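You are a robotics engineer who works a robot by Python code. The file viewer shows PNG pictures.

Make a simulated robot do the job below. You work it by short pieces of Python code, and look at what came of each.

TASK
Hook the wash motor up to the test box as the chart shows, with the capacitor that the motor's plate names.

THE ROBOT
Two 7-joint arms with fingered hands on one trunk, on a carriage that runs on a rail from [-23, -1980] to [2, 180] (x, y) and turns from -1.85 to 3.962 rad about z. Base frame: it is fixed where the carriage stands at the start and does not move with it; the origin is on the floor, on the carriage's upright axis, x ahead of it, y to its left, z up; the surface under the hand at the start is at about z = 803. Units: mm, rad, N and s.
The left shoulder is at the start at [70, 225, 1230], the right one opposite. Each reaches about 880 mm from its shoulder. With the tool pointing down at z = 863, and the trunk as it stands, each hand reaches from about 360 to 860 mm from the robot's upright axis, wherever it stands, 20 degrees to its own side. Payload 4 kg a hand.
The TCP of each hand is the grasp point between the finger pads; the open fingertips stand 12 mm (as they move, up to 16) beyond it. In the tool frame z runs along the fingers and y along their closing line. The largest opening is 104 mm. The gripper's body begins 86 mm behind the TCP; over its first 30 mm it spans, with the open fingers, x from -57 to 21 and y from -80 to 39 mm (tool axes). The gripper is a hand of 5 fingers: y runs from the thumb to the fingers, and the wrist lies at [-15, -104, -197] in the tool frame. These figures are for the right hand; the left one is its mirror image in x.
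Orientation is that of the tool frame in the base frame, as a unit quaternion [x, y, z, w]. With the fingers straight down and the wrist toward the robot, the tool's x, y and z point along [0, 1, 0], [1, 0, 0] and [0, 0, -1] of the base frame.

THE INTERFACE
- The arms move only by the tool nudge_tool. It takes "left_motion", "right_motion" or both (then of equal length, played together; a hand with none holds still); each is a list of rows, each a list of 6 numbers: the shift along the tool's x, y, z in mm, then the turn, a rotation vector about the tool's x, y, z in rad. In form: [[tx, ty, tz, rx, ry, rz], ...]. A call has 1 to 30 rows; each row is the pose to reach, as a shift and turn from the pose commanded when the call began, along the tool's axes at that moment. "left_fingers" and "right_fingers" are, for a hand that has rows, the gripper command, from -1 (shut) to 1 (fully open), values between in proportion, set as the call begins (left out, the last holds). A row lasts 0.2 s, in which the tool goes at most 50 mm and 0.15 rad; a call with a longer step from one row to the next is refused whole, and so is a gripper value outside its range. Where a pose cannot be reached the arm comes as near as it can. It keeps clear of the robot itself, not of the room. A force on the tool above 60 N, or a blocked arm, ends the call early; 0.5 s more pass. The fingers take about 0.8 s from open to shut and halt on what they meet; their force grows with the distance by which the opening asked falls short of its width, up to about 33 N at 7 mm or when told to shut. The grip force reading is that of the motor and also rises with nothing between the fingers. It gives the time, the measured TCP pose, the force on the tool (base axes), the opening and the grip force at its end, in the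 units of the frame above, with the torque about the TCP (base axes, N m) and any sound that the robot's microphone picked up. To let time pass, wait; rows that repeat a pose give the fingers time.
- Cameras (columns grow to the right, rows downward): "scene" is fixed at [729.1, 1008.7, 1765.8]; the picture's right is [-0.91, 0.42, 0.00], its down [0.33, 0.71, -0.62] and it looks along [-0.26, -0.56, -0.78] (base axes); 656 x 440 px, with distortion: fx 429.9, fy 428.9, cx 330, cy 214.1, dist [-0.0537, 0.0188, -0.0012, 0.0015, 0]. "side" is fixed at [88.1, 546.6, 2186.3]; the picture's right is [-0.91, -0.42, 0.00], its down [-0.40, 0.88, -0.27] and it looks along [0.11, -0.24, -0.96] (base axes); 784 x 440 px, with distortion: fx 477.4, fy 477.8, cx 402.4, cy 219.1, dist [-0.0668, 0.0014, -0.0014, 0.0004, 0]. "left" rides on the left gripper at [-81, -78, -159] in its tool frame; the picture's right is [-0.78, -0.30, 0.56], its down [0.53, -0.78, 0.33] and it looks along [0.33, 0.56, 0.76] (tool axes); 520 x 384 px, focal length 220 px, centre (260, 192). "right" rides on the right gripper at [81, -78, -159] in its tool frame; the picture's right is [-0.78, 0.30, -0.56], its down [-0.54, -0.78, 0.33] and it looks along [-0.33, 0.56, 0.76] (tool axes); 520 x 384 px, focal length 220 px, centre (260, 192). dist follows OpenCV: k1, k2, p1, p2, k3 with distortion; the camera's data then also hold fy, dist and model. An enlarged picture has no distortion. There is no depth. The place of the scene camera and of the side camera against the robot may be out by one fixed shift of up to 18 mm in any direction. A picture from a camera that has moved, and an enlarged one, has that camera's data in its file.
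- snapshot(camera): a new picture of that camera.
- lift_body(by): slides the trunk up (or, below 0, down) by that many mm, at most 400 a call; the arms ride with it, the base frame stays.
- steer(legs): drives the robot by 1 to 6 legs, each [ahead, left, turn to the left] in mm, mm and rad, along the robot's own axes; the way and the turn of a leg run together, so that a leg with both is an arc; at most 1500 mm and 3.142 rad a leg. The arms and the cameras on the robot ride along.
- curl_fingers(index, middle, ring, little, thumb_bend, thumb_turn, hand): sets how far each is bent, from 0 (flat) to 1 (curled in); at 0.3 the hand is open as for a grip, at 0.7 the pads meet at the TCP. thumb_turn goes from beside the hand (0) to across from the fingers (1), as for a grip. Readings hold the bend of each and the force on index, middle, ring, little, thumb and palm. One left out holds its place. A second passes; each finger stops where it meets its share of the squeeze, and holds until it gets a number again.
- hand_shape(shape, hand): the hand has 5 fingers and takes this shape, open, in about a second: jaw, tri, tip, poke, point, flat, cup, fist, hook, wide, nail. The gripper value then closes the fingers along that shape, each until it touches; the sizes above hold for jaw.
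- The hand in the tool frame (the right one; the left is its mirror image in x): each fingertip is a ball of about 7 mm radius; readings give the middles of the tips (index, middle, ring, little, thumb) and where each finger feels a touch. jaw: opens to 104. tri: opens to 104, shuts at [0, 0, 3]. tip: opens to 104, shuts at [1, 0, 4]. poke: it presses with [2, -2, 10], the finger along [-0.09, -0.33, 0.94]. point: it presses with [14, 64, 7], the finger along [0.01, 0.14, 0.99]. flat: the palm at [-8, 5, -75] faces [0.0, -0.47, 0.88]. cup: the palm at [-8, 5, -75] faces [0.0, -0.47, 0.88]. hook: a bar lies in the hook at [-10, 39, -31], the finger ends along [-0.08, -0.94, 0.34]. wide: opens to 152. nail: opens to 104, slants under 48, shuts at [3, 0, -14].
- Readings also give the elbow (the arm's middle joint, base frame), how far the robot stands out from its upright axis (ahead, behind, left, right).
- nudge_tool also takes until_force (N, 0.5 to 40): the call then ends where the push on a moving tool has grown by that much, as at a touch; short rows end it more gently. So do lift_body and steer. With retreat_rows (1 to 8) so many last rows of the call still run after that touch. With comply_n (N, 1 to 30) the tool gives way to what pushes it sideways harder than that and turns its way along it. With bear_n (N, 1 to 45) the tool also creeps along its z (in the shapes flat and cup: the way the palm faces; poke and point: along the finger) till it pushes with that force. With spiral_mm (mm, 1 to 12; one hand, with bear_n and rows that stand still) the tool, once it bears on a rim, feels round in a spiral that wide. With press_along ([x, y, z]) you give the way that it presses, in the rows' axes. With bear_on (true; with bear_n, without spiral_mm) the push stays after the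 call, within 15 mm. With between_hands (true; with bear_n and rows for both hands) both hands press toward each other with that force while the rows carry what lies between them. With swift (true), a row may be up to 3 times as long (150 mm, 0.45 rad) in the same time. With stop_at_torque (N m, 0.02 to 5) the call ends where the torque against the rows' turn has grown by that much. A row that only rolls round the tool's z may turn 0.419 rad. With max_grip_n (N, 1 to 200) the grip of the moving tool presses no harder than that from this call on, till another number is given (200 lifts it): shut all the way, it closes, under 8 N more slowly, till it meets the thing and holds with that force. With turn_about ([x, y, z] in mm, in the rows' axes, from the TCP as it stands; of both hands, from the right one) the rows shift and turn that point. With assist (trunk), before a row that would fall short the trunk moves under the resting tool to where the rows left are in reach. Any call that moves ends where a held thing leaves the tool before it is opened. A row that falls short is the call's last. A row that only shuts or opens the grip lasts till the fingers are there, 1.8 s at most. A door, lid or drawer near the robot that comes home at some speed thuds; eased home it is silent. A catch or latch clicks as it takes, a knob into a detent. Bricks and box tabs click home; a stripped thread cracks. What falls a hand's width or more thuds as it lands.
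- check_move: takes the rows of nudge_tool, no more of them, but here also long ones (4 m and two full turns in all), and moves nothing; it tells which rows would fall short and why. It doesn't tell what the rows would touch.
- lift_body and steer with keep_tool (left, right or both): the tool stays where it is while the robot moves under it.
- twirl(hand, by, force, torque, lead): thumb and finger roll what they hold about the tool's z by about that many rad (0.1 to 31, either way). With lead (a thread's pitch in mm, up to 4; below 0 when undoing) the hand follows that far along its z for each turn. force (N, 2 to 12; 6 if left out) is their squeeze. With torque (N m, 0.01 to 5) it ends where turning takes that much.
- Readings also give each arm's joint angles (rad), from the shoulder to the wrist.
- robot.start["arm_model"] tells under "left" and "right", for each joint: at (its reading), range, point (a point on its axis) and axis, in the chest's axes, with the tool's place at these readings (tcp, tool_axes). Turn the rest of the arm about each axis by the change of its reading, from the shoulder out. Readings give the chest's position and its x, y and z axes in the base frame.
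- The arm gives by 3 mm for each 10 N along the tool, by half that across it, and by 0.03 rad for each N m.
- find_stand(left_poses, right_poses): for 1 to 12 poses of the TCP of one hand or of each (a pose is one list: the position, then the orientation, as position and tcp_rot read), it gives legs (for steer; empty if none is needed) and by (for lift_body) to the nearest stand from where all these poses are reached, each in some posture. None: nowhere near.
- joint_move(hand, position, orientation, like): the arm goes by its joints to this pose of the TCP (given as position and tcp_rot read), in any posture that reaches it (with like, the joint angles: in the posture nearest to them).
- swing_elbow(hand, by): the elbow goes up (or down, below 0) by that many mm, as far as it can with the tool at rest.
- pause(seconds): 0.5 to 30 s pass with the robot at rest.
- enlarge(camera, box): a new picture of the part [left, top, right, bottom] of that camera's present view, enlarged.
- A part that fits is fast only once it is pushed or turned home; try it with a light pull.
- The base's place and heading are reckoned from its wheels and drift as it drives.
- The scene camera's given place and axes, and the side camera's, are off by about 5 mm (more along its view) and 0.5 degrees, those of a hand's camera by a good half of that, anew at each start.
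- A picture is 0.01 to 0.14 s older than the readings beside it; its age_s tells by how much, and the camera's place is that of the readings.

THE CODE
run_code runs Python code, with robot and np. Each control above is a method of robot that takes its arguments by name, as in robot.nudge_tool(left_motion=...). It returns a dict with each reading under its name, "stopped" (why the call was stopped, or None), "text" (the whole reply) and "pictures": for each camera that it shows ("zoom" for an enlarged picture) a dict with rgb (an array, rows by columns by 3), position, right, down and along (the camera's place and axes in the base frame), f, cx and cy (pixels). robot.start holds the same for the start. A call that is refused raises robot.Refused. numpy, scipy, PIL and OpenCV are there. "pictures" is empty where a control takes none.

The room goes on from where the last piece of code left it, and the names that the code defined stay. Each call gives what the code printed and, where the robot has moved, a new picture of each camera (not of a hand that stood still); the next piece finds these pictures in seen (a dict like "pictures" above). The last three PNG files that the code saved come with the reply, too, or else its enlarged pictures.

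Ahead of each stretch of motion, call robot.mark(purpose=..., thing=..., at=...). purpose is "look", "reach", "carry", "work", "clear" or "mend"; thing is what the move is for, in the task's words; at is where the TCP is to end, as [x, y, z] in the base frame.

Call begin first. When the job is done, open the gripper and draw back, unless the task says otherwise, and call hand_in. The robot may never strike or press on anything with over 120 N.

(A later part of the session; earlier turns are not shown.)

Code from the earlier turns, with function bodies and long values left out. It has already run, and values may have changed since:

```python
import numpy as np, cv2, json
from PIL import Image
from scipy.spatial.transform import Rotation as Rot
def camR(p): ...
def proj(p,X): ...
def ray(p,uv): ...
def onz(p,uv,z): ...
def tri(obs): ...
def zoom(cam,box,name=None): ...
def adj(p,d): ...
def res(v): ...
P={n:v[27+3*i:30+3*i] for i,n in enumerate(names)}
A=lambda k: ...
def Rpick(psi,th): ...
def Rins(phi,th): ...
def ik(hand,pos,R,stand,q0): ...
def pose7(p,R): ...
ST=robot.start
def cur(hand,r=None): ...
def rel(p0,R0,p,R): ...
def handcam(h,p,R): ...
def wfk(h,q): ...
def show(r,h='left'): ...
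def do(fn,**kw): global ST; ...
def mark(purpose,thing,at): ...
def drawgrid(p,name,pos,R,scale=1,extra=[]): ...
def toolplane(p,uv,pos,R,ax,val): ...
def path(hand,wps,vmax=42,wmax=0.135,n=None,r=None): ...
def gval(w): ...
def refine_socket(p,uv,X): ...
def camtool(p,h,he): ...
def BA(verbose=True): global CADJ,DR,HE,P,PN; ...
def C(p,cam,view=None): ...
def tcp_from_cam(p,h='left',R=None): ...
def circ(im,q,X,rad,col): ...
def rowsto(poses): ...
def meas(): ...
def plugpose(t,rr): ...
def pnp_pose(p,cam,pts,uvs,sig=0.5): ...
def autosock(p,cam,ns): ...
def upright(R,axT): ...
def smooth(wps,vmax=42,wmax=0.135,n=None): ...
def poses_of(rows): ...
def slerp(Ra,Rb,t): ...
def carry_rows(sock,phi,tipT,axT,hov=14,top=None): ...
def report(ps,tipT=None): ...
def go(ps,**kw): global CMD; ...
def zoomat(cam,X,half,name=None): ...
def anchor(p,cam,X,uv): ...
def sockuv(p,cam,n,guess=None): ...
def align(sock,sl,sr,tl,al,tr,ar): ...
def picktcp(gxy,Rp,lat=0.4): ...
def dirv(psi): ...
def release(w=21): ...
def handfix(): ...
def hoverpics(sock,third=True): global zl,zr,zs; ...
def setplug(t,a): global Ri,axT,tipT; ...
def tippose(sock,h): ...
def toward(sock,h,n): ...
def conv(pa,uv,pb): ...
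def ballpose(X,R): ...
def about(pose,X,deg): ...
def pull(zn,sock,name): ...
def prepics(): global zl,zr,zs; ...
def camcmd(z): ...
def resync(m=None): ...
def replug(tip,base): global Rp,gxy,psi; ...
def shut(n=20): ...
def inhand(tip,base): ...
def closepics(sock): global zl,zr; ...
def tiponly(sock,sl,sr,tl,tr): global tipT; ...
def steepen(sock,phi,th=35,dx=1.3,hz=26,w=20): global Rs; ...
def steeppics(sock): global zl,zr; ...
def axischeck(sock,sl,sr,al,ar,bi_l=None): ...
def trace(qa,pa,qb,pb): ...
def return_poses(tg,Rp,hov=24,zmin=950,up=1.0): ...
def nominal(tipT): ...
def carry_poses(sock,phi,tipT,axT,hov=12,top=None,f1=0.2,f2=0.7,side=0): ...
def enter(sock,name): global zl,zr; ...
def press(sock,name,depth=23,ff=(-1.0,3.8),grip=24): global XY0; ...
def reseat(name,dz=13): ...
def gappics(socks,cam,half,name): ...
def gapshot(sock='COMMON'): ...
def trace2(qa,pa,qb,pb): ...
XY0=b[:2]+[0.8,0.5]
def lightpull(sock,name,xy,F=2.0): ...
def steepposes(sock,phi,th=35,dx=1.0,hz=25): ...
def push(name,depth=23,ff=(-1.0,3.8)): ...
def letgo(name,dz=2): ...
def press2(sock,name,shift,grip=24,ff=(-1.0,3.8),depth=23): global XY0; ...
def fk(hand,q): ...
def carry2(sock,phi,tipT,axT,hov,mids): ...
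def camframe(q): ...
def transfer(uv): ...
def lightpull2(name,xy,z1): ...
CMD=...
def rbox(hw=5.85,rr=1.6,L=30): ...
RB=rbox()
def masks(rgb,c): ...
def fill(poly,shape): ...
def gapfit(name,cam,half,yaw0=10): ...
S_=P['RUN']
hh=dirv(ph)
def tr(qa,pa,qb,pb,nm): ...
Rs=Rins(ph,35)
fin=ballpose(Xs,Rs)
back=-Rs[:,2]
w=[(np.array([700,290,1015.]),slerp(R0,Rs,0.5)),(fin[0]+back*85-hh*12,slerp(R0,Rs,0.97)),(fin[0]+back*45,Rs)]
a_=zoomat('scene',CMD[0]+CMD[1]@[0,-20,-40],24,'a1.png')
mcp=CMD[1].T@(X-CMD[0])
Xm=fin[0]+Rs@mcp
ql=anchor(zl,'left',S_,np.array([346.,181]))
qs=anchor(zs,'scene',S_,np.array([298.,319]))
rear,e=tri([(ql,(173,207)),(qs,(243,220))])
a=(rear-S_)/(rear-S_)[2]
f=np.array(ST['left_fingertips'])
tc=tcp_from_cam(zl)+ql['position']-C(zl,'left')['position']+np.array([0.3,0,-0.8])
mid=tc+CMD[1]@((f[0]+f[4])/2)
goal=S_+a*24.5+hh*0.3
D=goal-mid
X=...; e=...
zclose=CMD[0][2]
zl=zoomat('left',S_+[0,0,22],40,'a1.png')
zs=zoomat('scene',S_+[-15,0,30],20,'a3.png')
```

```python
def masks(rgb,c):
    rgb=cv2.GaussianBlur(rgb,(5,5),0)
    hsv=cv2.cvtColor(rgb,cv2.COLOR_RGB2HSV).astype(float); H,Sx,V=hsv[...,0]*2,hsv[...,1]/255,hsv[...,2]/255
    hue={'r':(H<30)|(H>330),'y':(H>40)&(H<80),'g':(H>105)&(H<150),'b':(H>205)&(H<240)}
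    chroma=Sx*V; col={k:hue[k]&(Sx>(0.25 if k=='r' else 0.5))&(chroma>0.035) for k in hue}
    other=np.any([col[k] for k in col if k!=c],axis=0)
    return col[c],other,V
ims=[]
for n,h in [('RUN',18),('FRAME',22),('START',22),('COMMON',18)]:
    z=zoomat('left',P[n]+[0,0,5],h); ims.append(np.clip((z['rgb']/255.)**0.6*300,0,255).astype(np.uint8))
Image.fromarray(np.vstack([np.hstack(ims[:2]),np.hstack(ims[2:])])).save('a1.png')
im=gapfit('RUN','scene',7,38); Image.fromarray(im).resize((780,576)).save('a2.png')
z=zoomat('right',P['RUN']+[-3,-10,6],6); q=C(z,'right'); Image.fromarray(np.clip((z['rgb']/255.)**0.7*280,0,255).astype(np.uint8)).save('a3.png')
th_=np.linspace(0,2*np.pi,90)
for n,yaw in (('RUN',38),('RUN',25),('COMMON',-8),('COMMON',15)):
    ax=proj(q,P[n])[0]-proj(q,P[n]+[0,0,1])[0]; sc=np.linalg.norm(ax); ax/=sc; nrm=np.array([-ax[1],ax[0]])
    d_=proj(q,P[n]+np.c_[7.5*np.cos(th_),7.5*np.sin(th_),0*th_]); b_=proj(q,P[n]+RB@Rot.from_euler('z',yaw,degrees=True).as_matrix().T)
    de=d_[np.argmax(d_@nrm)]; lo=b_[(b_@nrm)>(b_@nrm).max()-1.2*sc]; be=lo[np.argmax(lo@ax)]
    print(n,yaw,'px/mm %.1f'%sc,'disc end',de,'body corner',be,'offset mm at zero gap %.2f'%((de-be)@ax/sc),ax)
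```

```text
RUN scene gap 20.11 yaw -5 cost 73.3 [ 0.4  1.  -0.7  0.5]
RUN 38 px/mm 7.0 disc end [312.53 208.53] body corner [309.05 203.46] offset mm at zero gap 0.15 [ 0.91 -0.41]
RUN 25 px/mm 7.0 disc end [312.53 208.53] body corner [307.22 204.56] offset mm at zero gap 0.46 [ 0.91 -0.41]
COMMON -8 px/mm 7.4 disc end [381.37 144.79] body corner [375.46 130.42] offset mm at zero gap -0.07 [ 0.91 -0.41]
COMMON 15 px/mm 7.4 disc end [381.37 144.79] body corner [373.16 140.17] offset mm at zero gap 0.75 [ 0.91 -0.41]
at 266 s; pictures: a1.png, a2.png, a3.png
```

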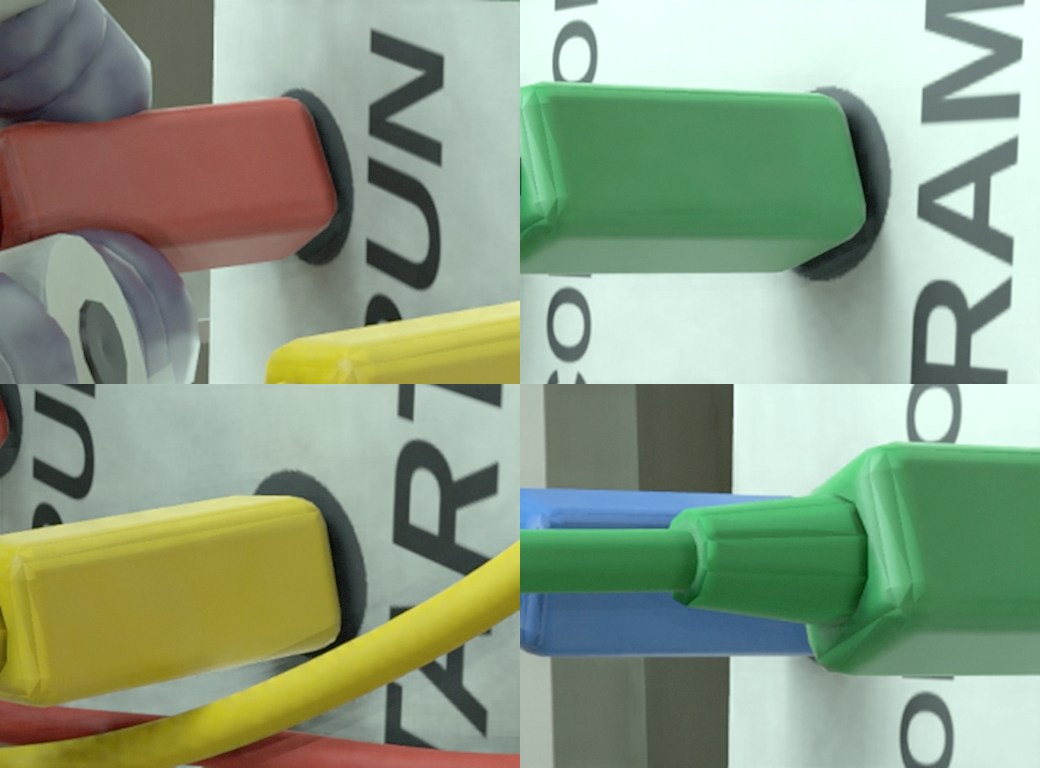

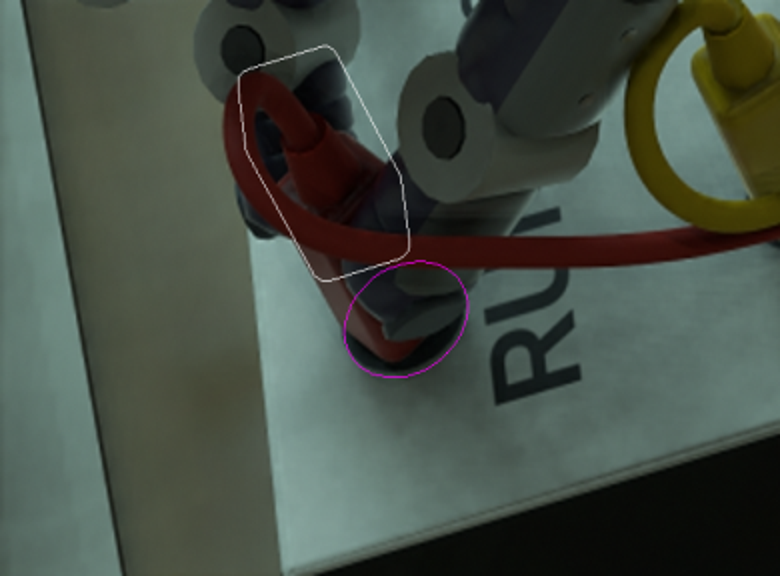

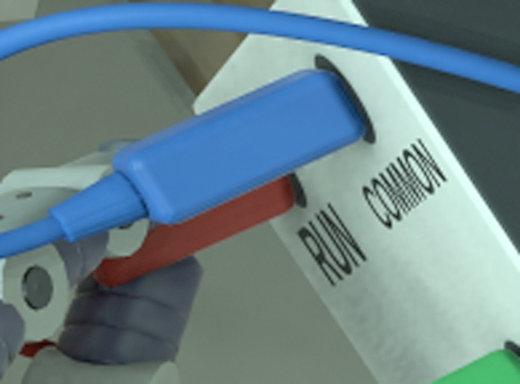

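```python
R=CMD[1].copy(); b=CMD[0].copy(); e=np.r_[XY0+[0,0.5],zclose-6.5]
mark('work','red lead plug in RUN, ease off',e)
r=go([((b+e)/2,R),(e,R)])
back=-R[:,2]; p1=np.r_[XY0,zclose-1]
mark('clear','red lead plug in RUN',p1+back*85-hh*12)
r=go([(np.r_[XY0,zclose-4],R),(np.r_[XY0,zclose-3],R),(p1,R)],left_fingers=gval(17))
if r['stopped'] is None and r['left_width']>14 and r['left_grip_force']<2:
    ps=poses_of(smooth([(p1+back*10,R),(p1+back*45,R),(p1+back*88-hh*12,R),(np.array([715,362,1055.]),R),(np.array([660,335,1060.]),R)],vmax=34)); report(ps)
    c=robot.check_move(left_motion=rowsto(ps))['text']; print(c)
    if c.startswith('every row'):
        mark('clear','red lead plug in RUN',ps[-1][0]); r=go(ps[:4])
        r=go(ps[4:],left_fingers=1)
zs=zoomat('scene',np.array([790,300,900.]),62,'a1.png'); zd=zoomat('side',np.array([790,300,900.]),62,'a2.png'); gappics(['RUN','COMMON','START','FRAME'],'right',5,'a3.png')
```

```text
t 267.1 stopped: None
  pos [840.8, 440.5, 959.5] F [0.1, 0.0, 6.4] T [-0.08, -0.06, 0.0] w 3.6 grip 23.8 ff [25.1, 0.0, 0.1, 0.1, 24.8, 0.1]
  q [1.0, 0.845, -0.079, 0.796, -2.213, 1.136, 1.763] elbow [401.1, 376.0, 1038.3] chest [-1.7, -0.6, 1145.8]
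   left joints allow a turn about the tool's z of : [0.349, -0.873]
  meas [[840.8, 440.5, 959.5], [840.1, 441.0, 959.5]] cmd [841.55 439.97 954.57] rot err [ 0.08 -0.46  0.28] touch [[-1.2, 5.0, 4.3], None, None, None, [1.7, -6.5, 2.7]]
t 268.1 stopped: None
  pos [841.9, 441.7, 961.2] F [0.8, -0.3, -0.3] T [-0.03, 0.03, 0.01] w 19.7 grip 0.1 ff [0.1, 0.1, 0.0, 0.0, 0.2, 0.0]
  q [1.011, 0.843, -0.087, 0.792, -2.22, 1.143, 1.768] elbow [399.2, 379.0, 1041.2] chest [0.4, -0.8, 1146.0]
   left joints allow a turn about the tool's z of : [0.349, -0.873]
  meas [[841.9, 441.7, 961.2], [842.5, 439.2, 960.3]] cmd [841.55 439.47 960.07] rot err [0.17 0.07 0.25] touch None
[833. 432. 977.] tip  cam [ 660.  397. 1060.] wrist [ 689.  452. 1147.]
[ 815.  419. 1006.] tip  cam [ 643.  383. 1090.] wrist [ 672.  439. 1176.]
[ 794.  402. 1031.] tip  cam [ 622.  367. 1115.] wrist [ 651.  422. 1201.]
[ 766.  386. 1044.] tip  cam [ 593.  351. 1127.] wrist [ 622.  406. 1214.]
[ 732.  370. 1052.] tip  cam [ 560.  335. 1136.] wrist [ 589.  390. 1222.]
[ 699.  354. 1057.] tip  cam [ 527.  319. 1141.] wrist [ 556.  374. 1227.]
[ 673.  341. 1060.] tip  cam [ 501.  306. 1143.] wrist [ 530.  361. 1229.]
[ 660.  335. 1060.] tip  cam [ 488.  299. 1144.] wrist [ 517.  355. 1230.]
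every row is in reach
left fingertips at the last pose, as now bent (base frame): [[671.0, 324.0, 1058.0], [642.0, 327.0, 1105.0], [647.0, 335.0, 1121.0], [651.0, 338.0, 1134.0], [651.0, 351.0, 1059.0]]
t 269.5 stopped: None
  pos [765.0, 388.1, 1044.0] F [0.8, -0.1, -1.0] T [0.03, 0.01, 0.03] w 19.5 grip 0.1 ff [0.0, 0.0, 0.0, 0.0, 0.2, 0.0]
  q [0.801, 0.953, 0.007, 1.372, -2.208, 1.4, 2.147] elbow [363.5, 413.9, 1025.7] chest [0.6, -0.8, 1145.5]
   left joints allow a turn about the tool's z of : [5.76, -0.873]
  meas [[765.0, 388.1, 1044.0], [765.4, 387.4, 1042.8]] cmd [ 765.6   386.15 1043.67] rot err [ 0.35 -0.14  0.3 ] touch None
t 270.8 stopped: None
  pos [660.9, 335.9, 1061.5] F [-0.1, 0.5, -0.4] T [-0.05, 0.01, -0.02] w 101.2 grip 0.1 ff [0.0, 0.0, 0.0, 0.1, 0.0, 0.0]
  q [0.485, 1.018, 0.236, 1.869, -2.149, 1.56, 2.443] elbow [310.7, 443.4, 998.1] chest [0.6, -0.7, 1145.5]
   left joints allow a turn about the tool's z of : [5.76, -0.698]
  meas [[660.9, 335.9, 1061.5], [660.9, 335.8, 1060.6]] cmd [ 660.  335. 1060.] rot err [0.13 0.06 0.36] touch None
at 271 s; pictures: scene, left, side, a1.png, a2.png, a3.png
```

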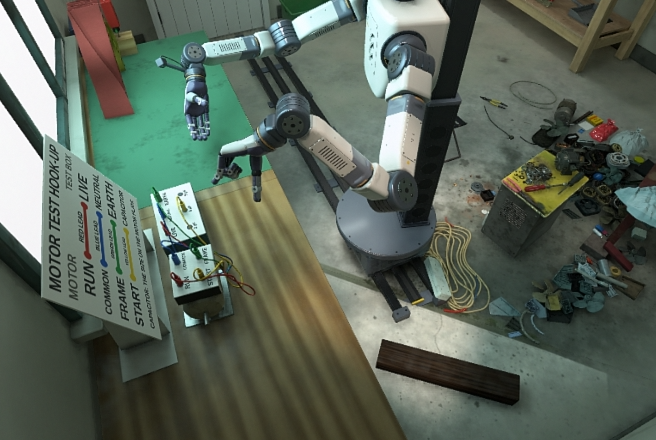

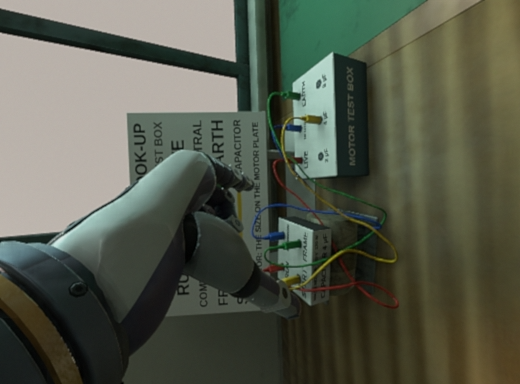

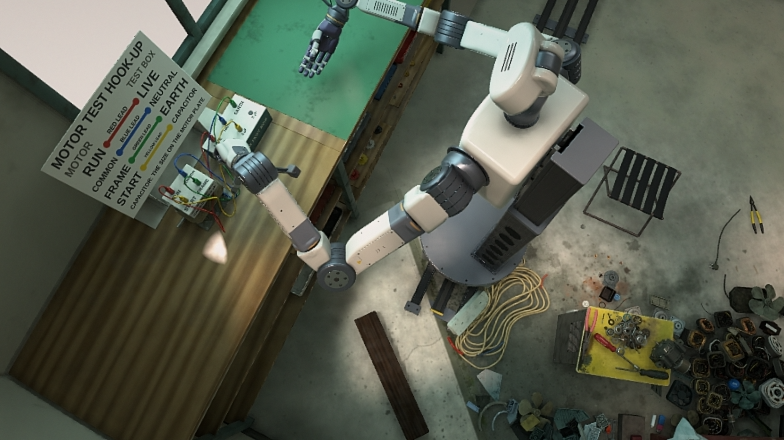

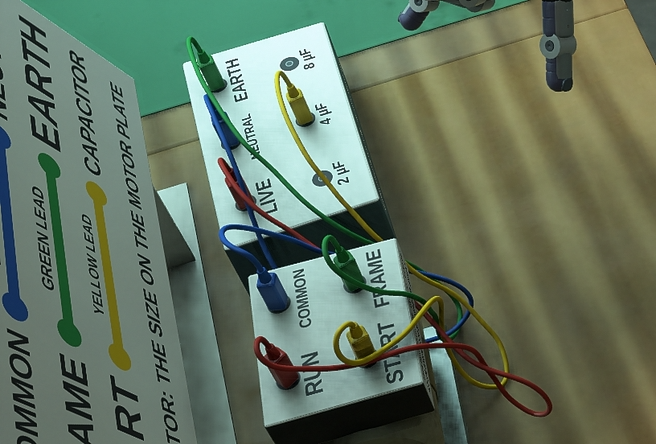

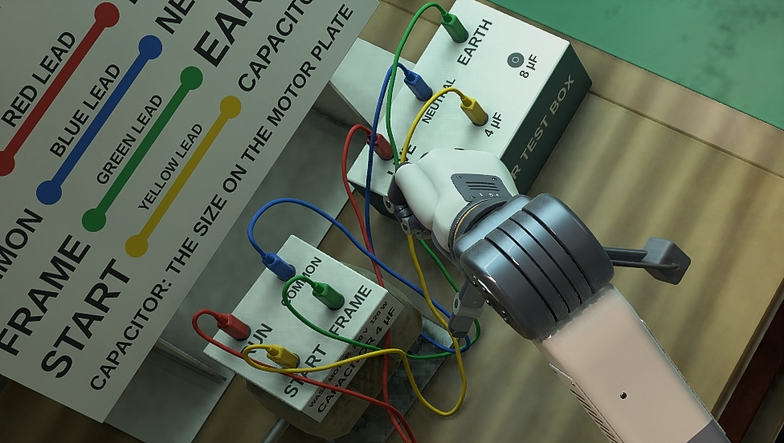

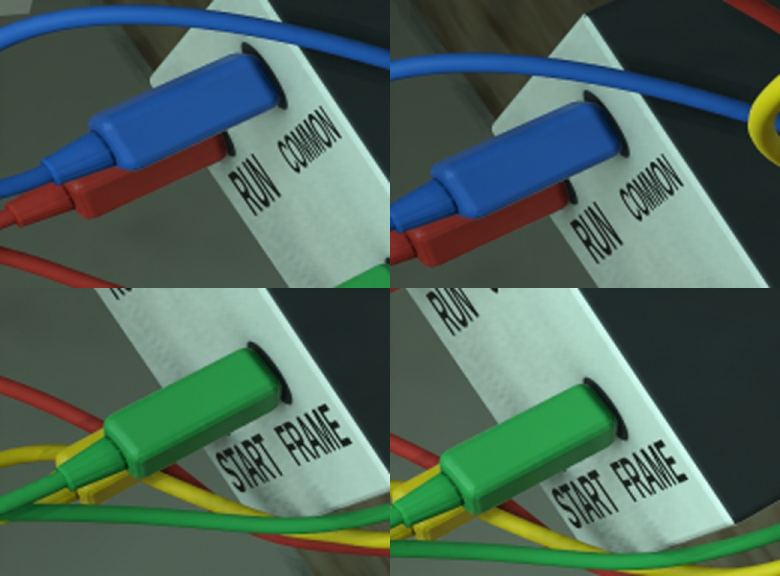

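```python
zr=zoomat('right',np.array([825,175,905.]),42,'a1.png'); Image.fromarray(zr['rgb']).resize((1040,768),Image.LANCZOS).save('a1.png')
ims=[]
for n,h in [('EARTH',8),('NEUTRAL',8),('LIVE',8),('C4',8),('START',9),('RUN',8)]:
    z=zoomat('left',P[n]+[0,0,8],h); ims.append(cv2.resize(np.clip((z['rgb']/255.)**0.75*270,0,255).astype(np.uint8),(390,288),interpolation=cv2.INTER_AREA))
Image.fromarray(np.vstack([np.hstack(ims[:3]),np.hstack(ims[3:])])).save('a2.png')
z=zoomat('left',np.array([757,420,915.]),40); Image.fromarray(np.rot90(np.clip((z['rgb']/255.)**0.7*280,0,255).astype(np.uint8),-1)).save('a3.png')
```

```text
at 271 s; pictures: a1.png, a2.png, a3.png
```

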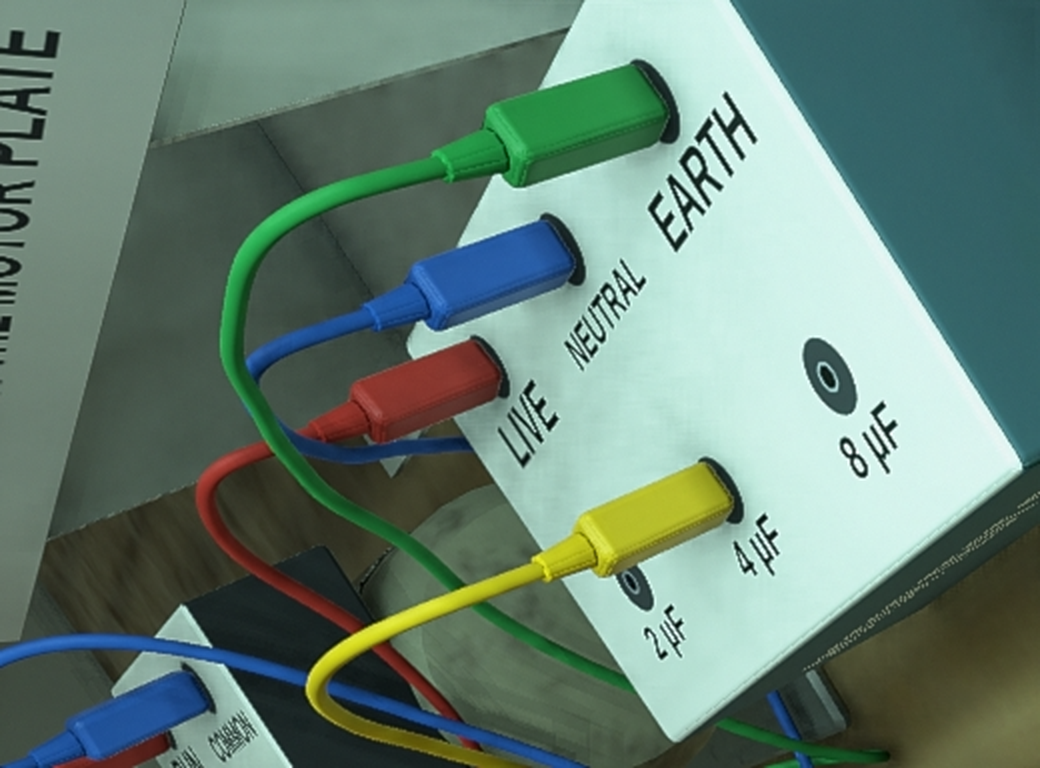

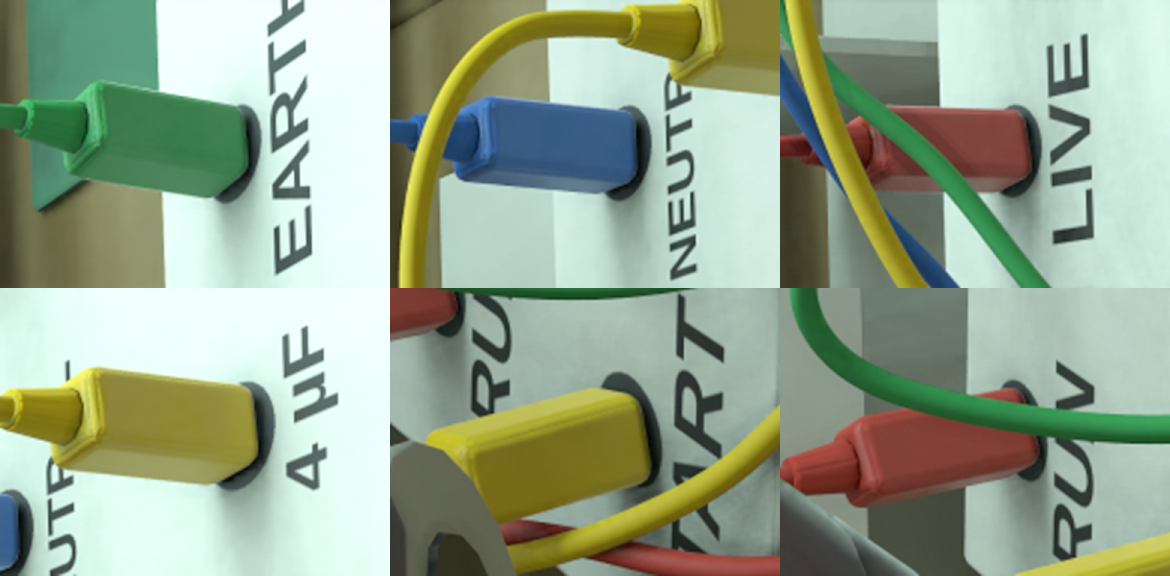

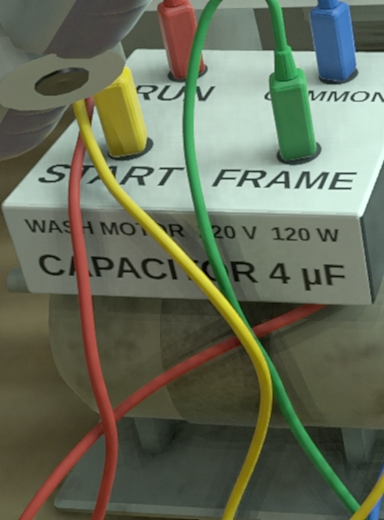

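Request:
hand_in()

```text
Handed in.
```

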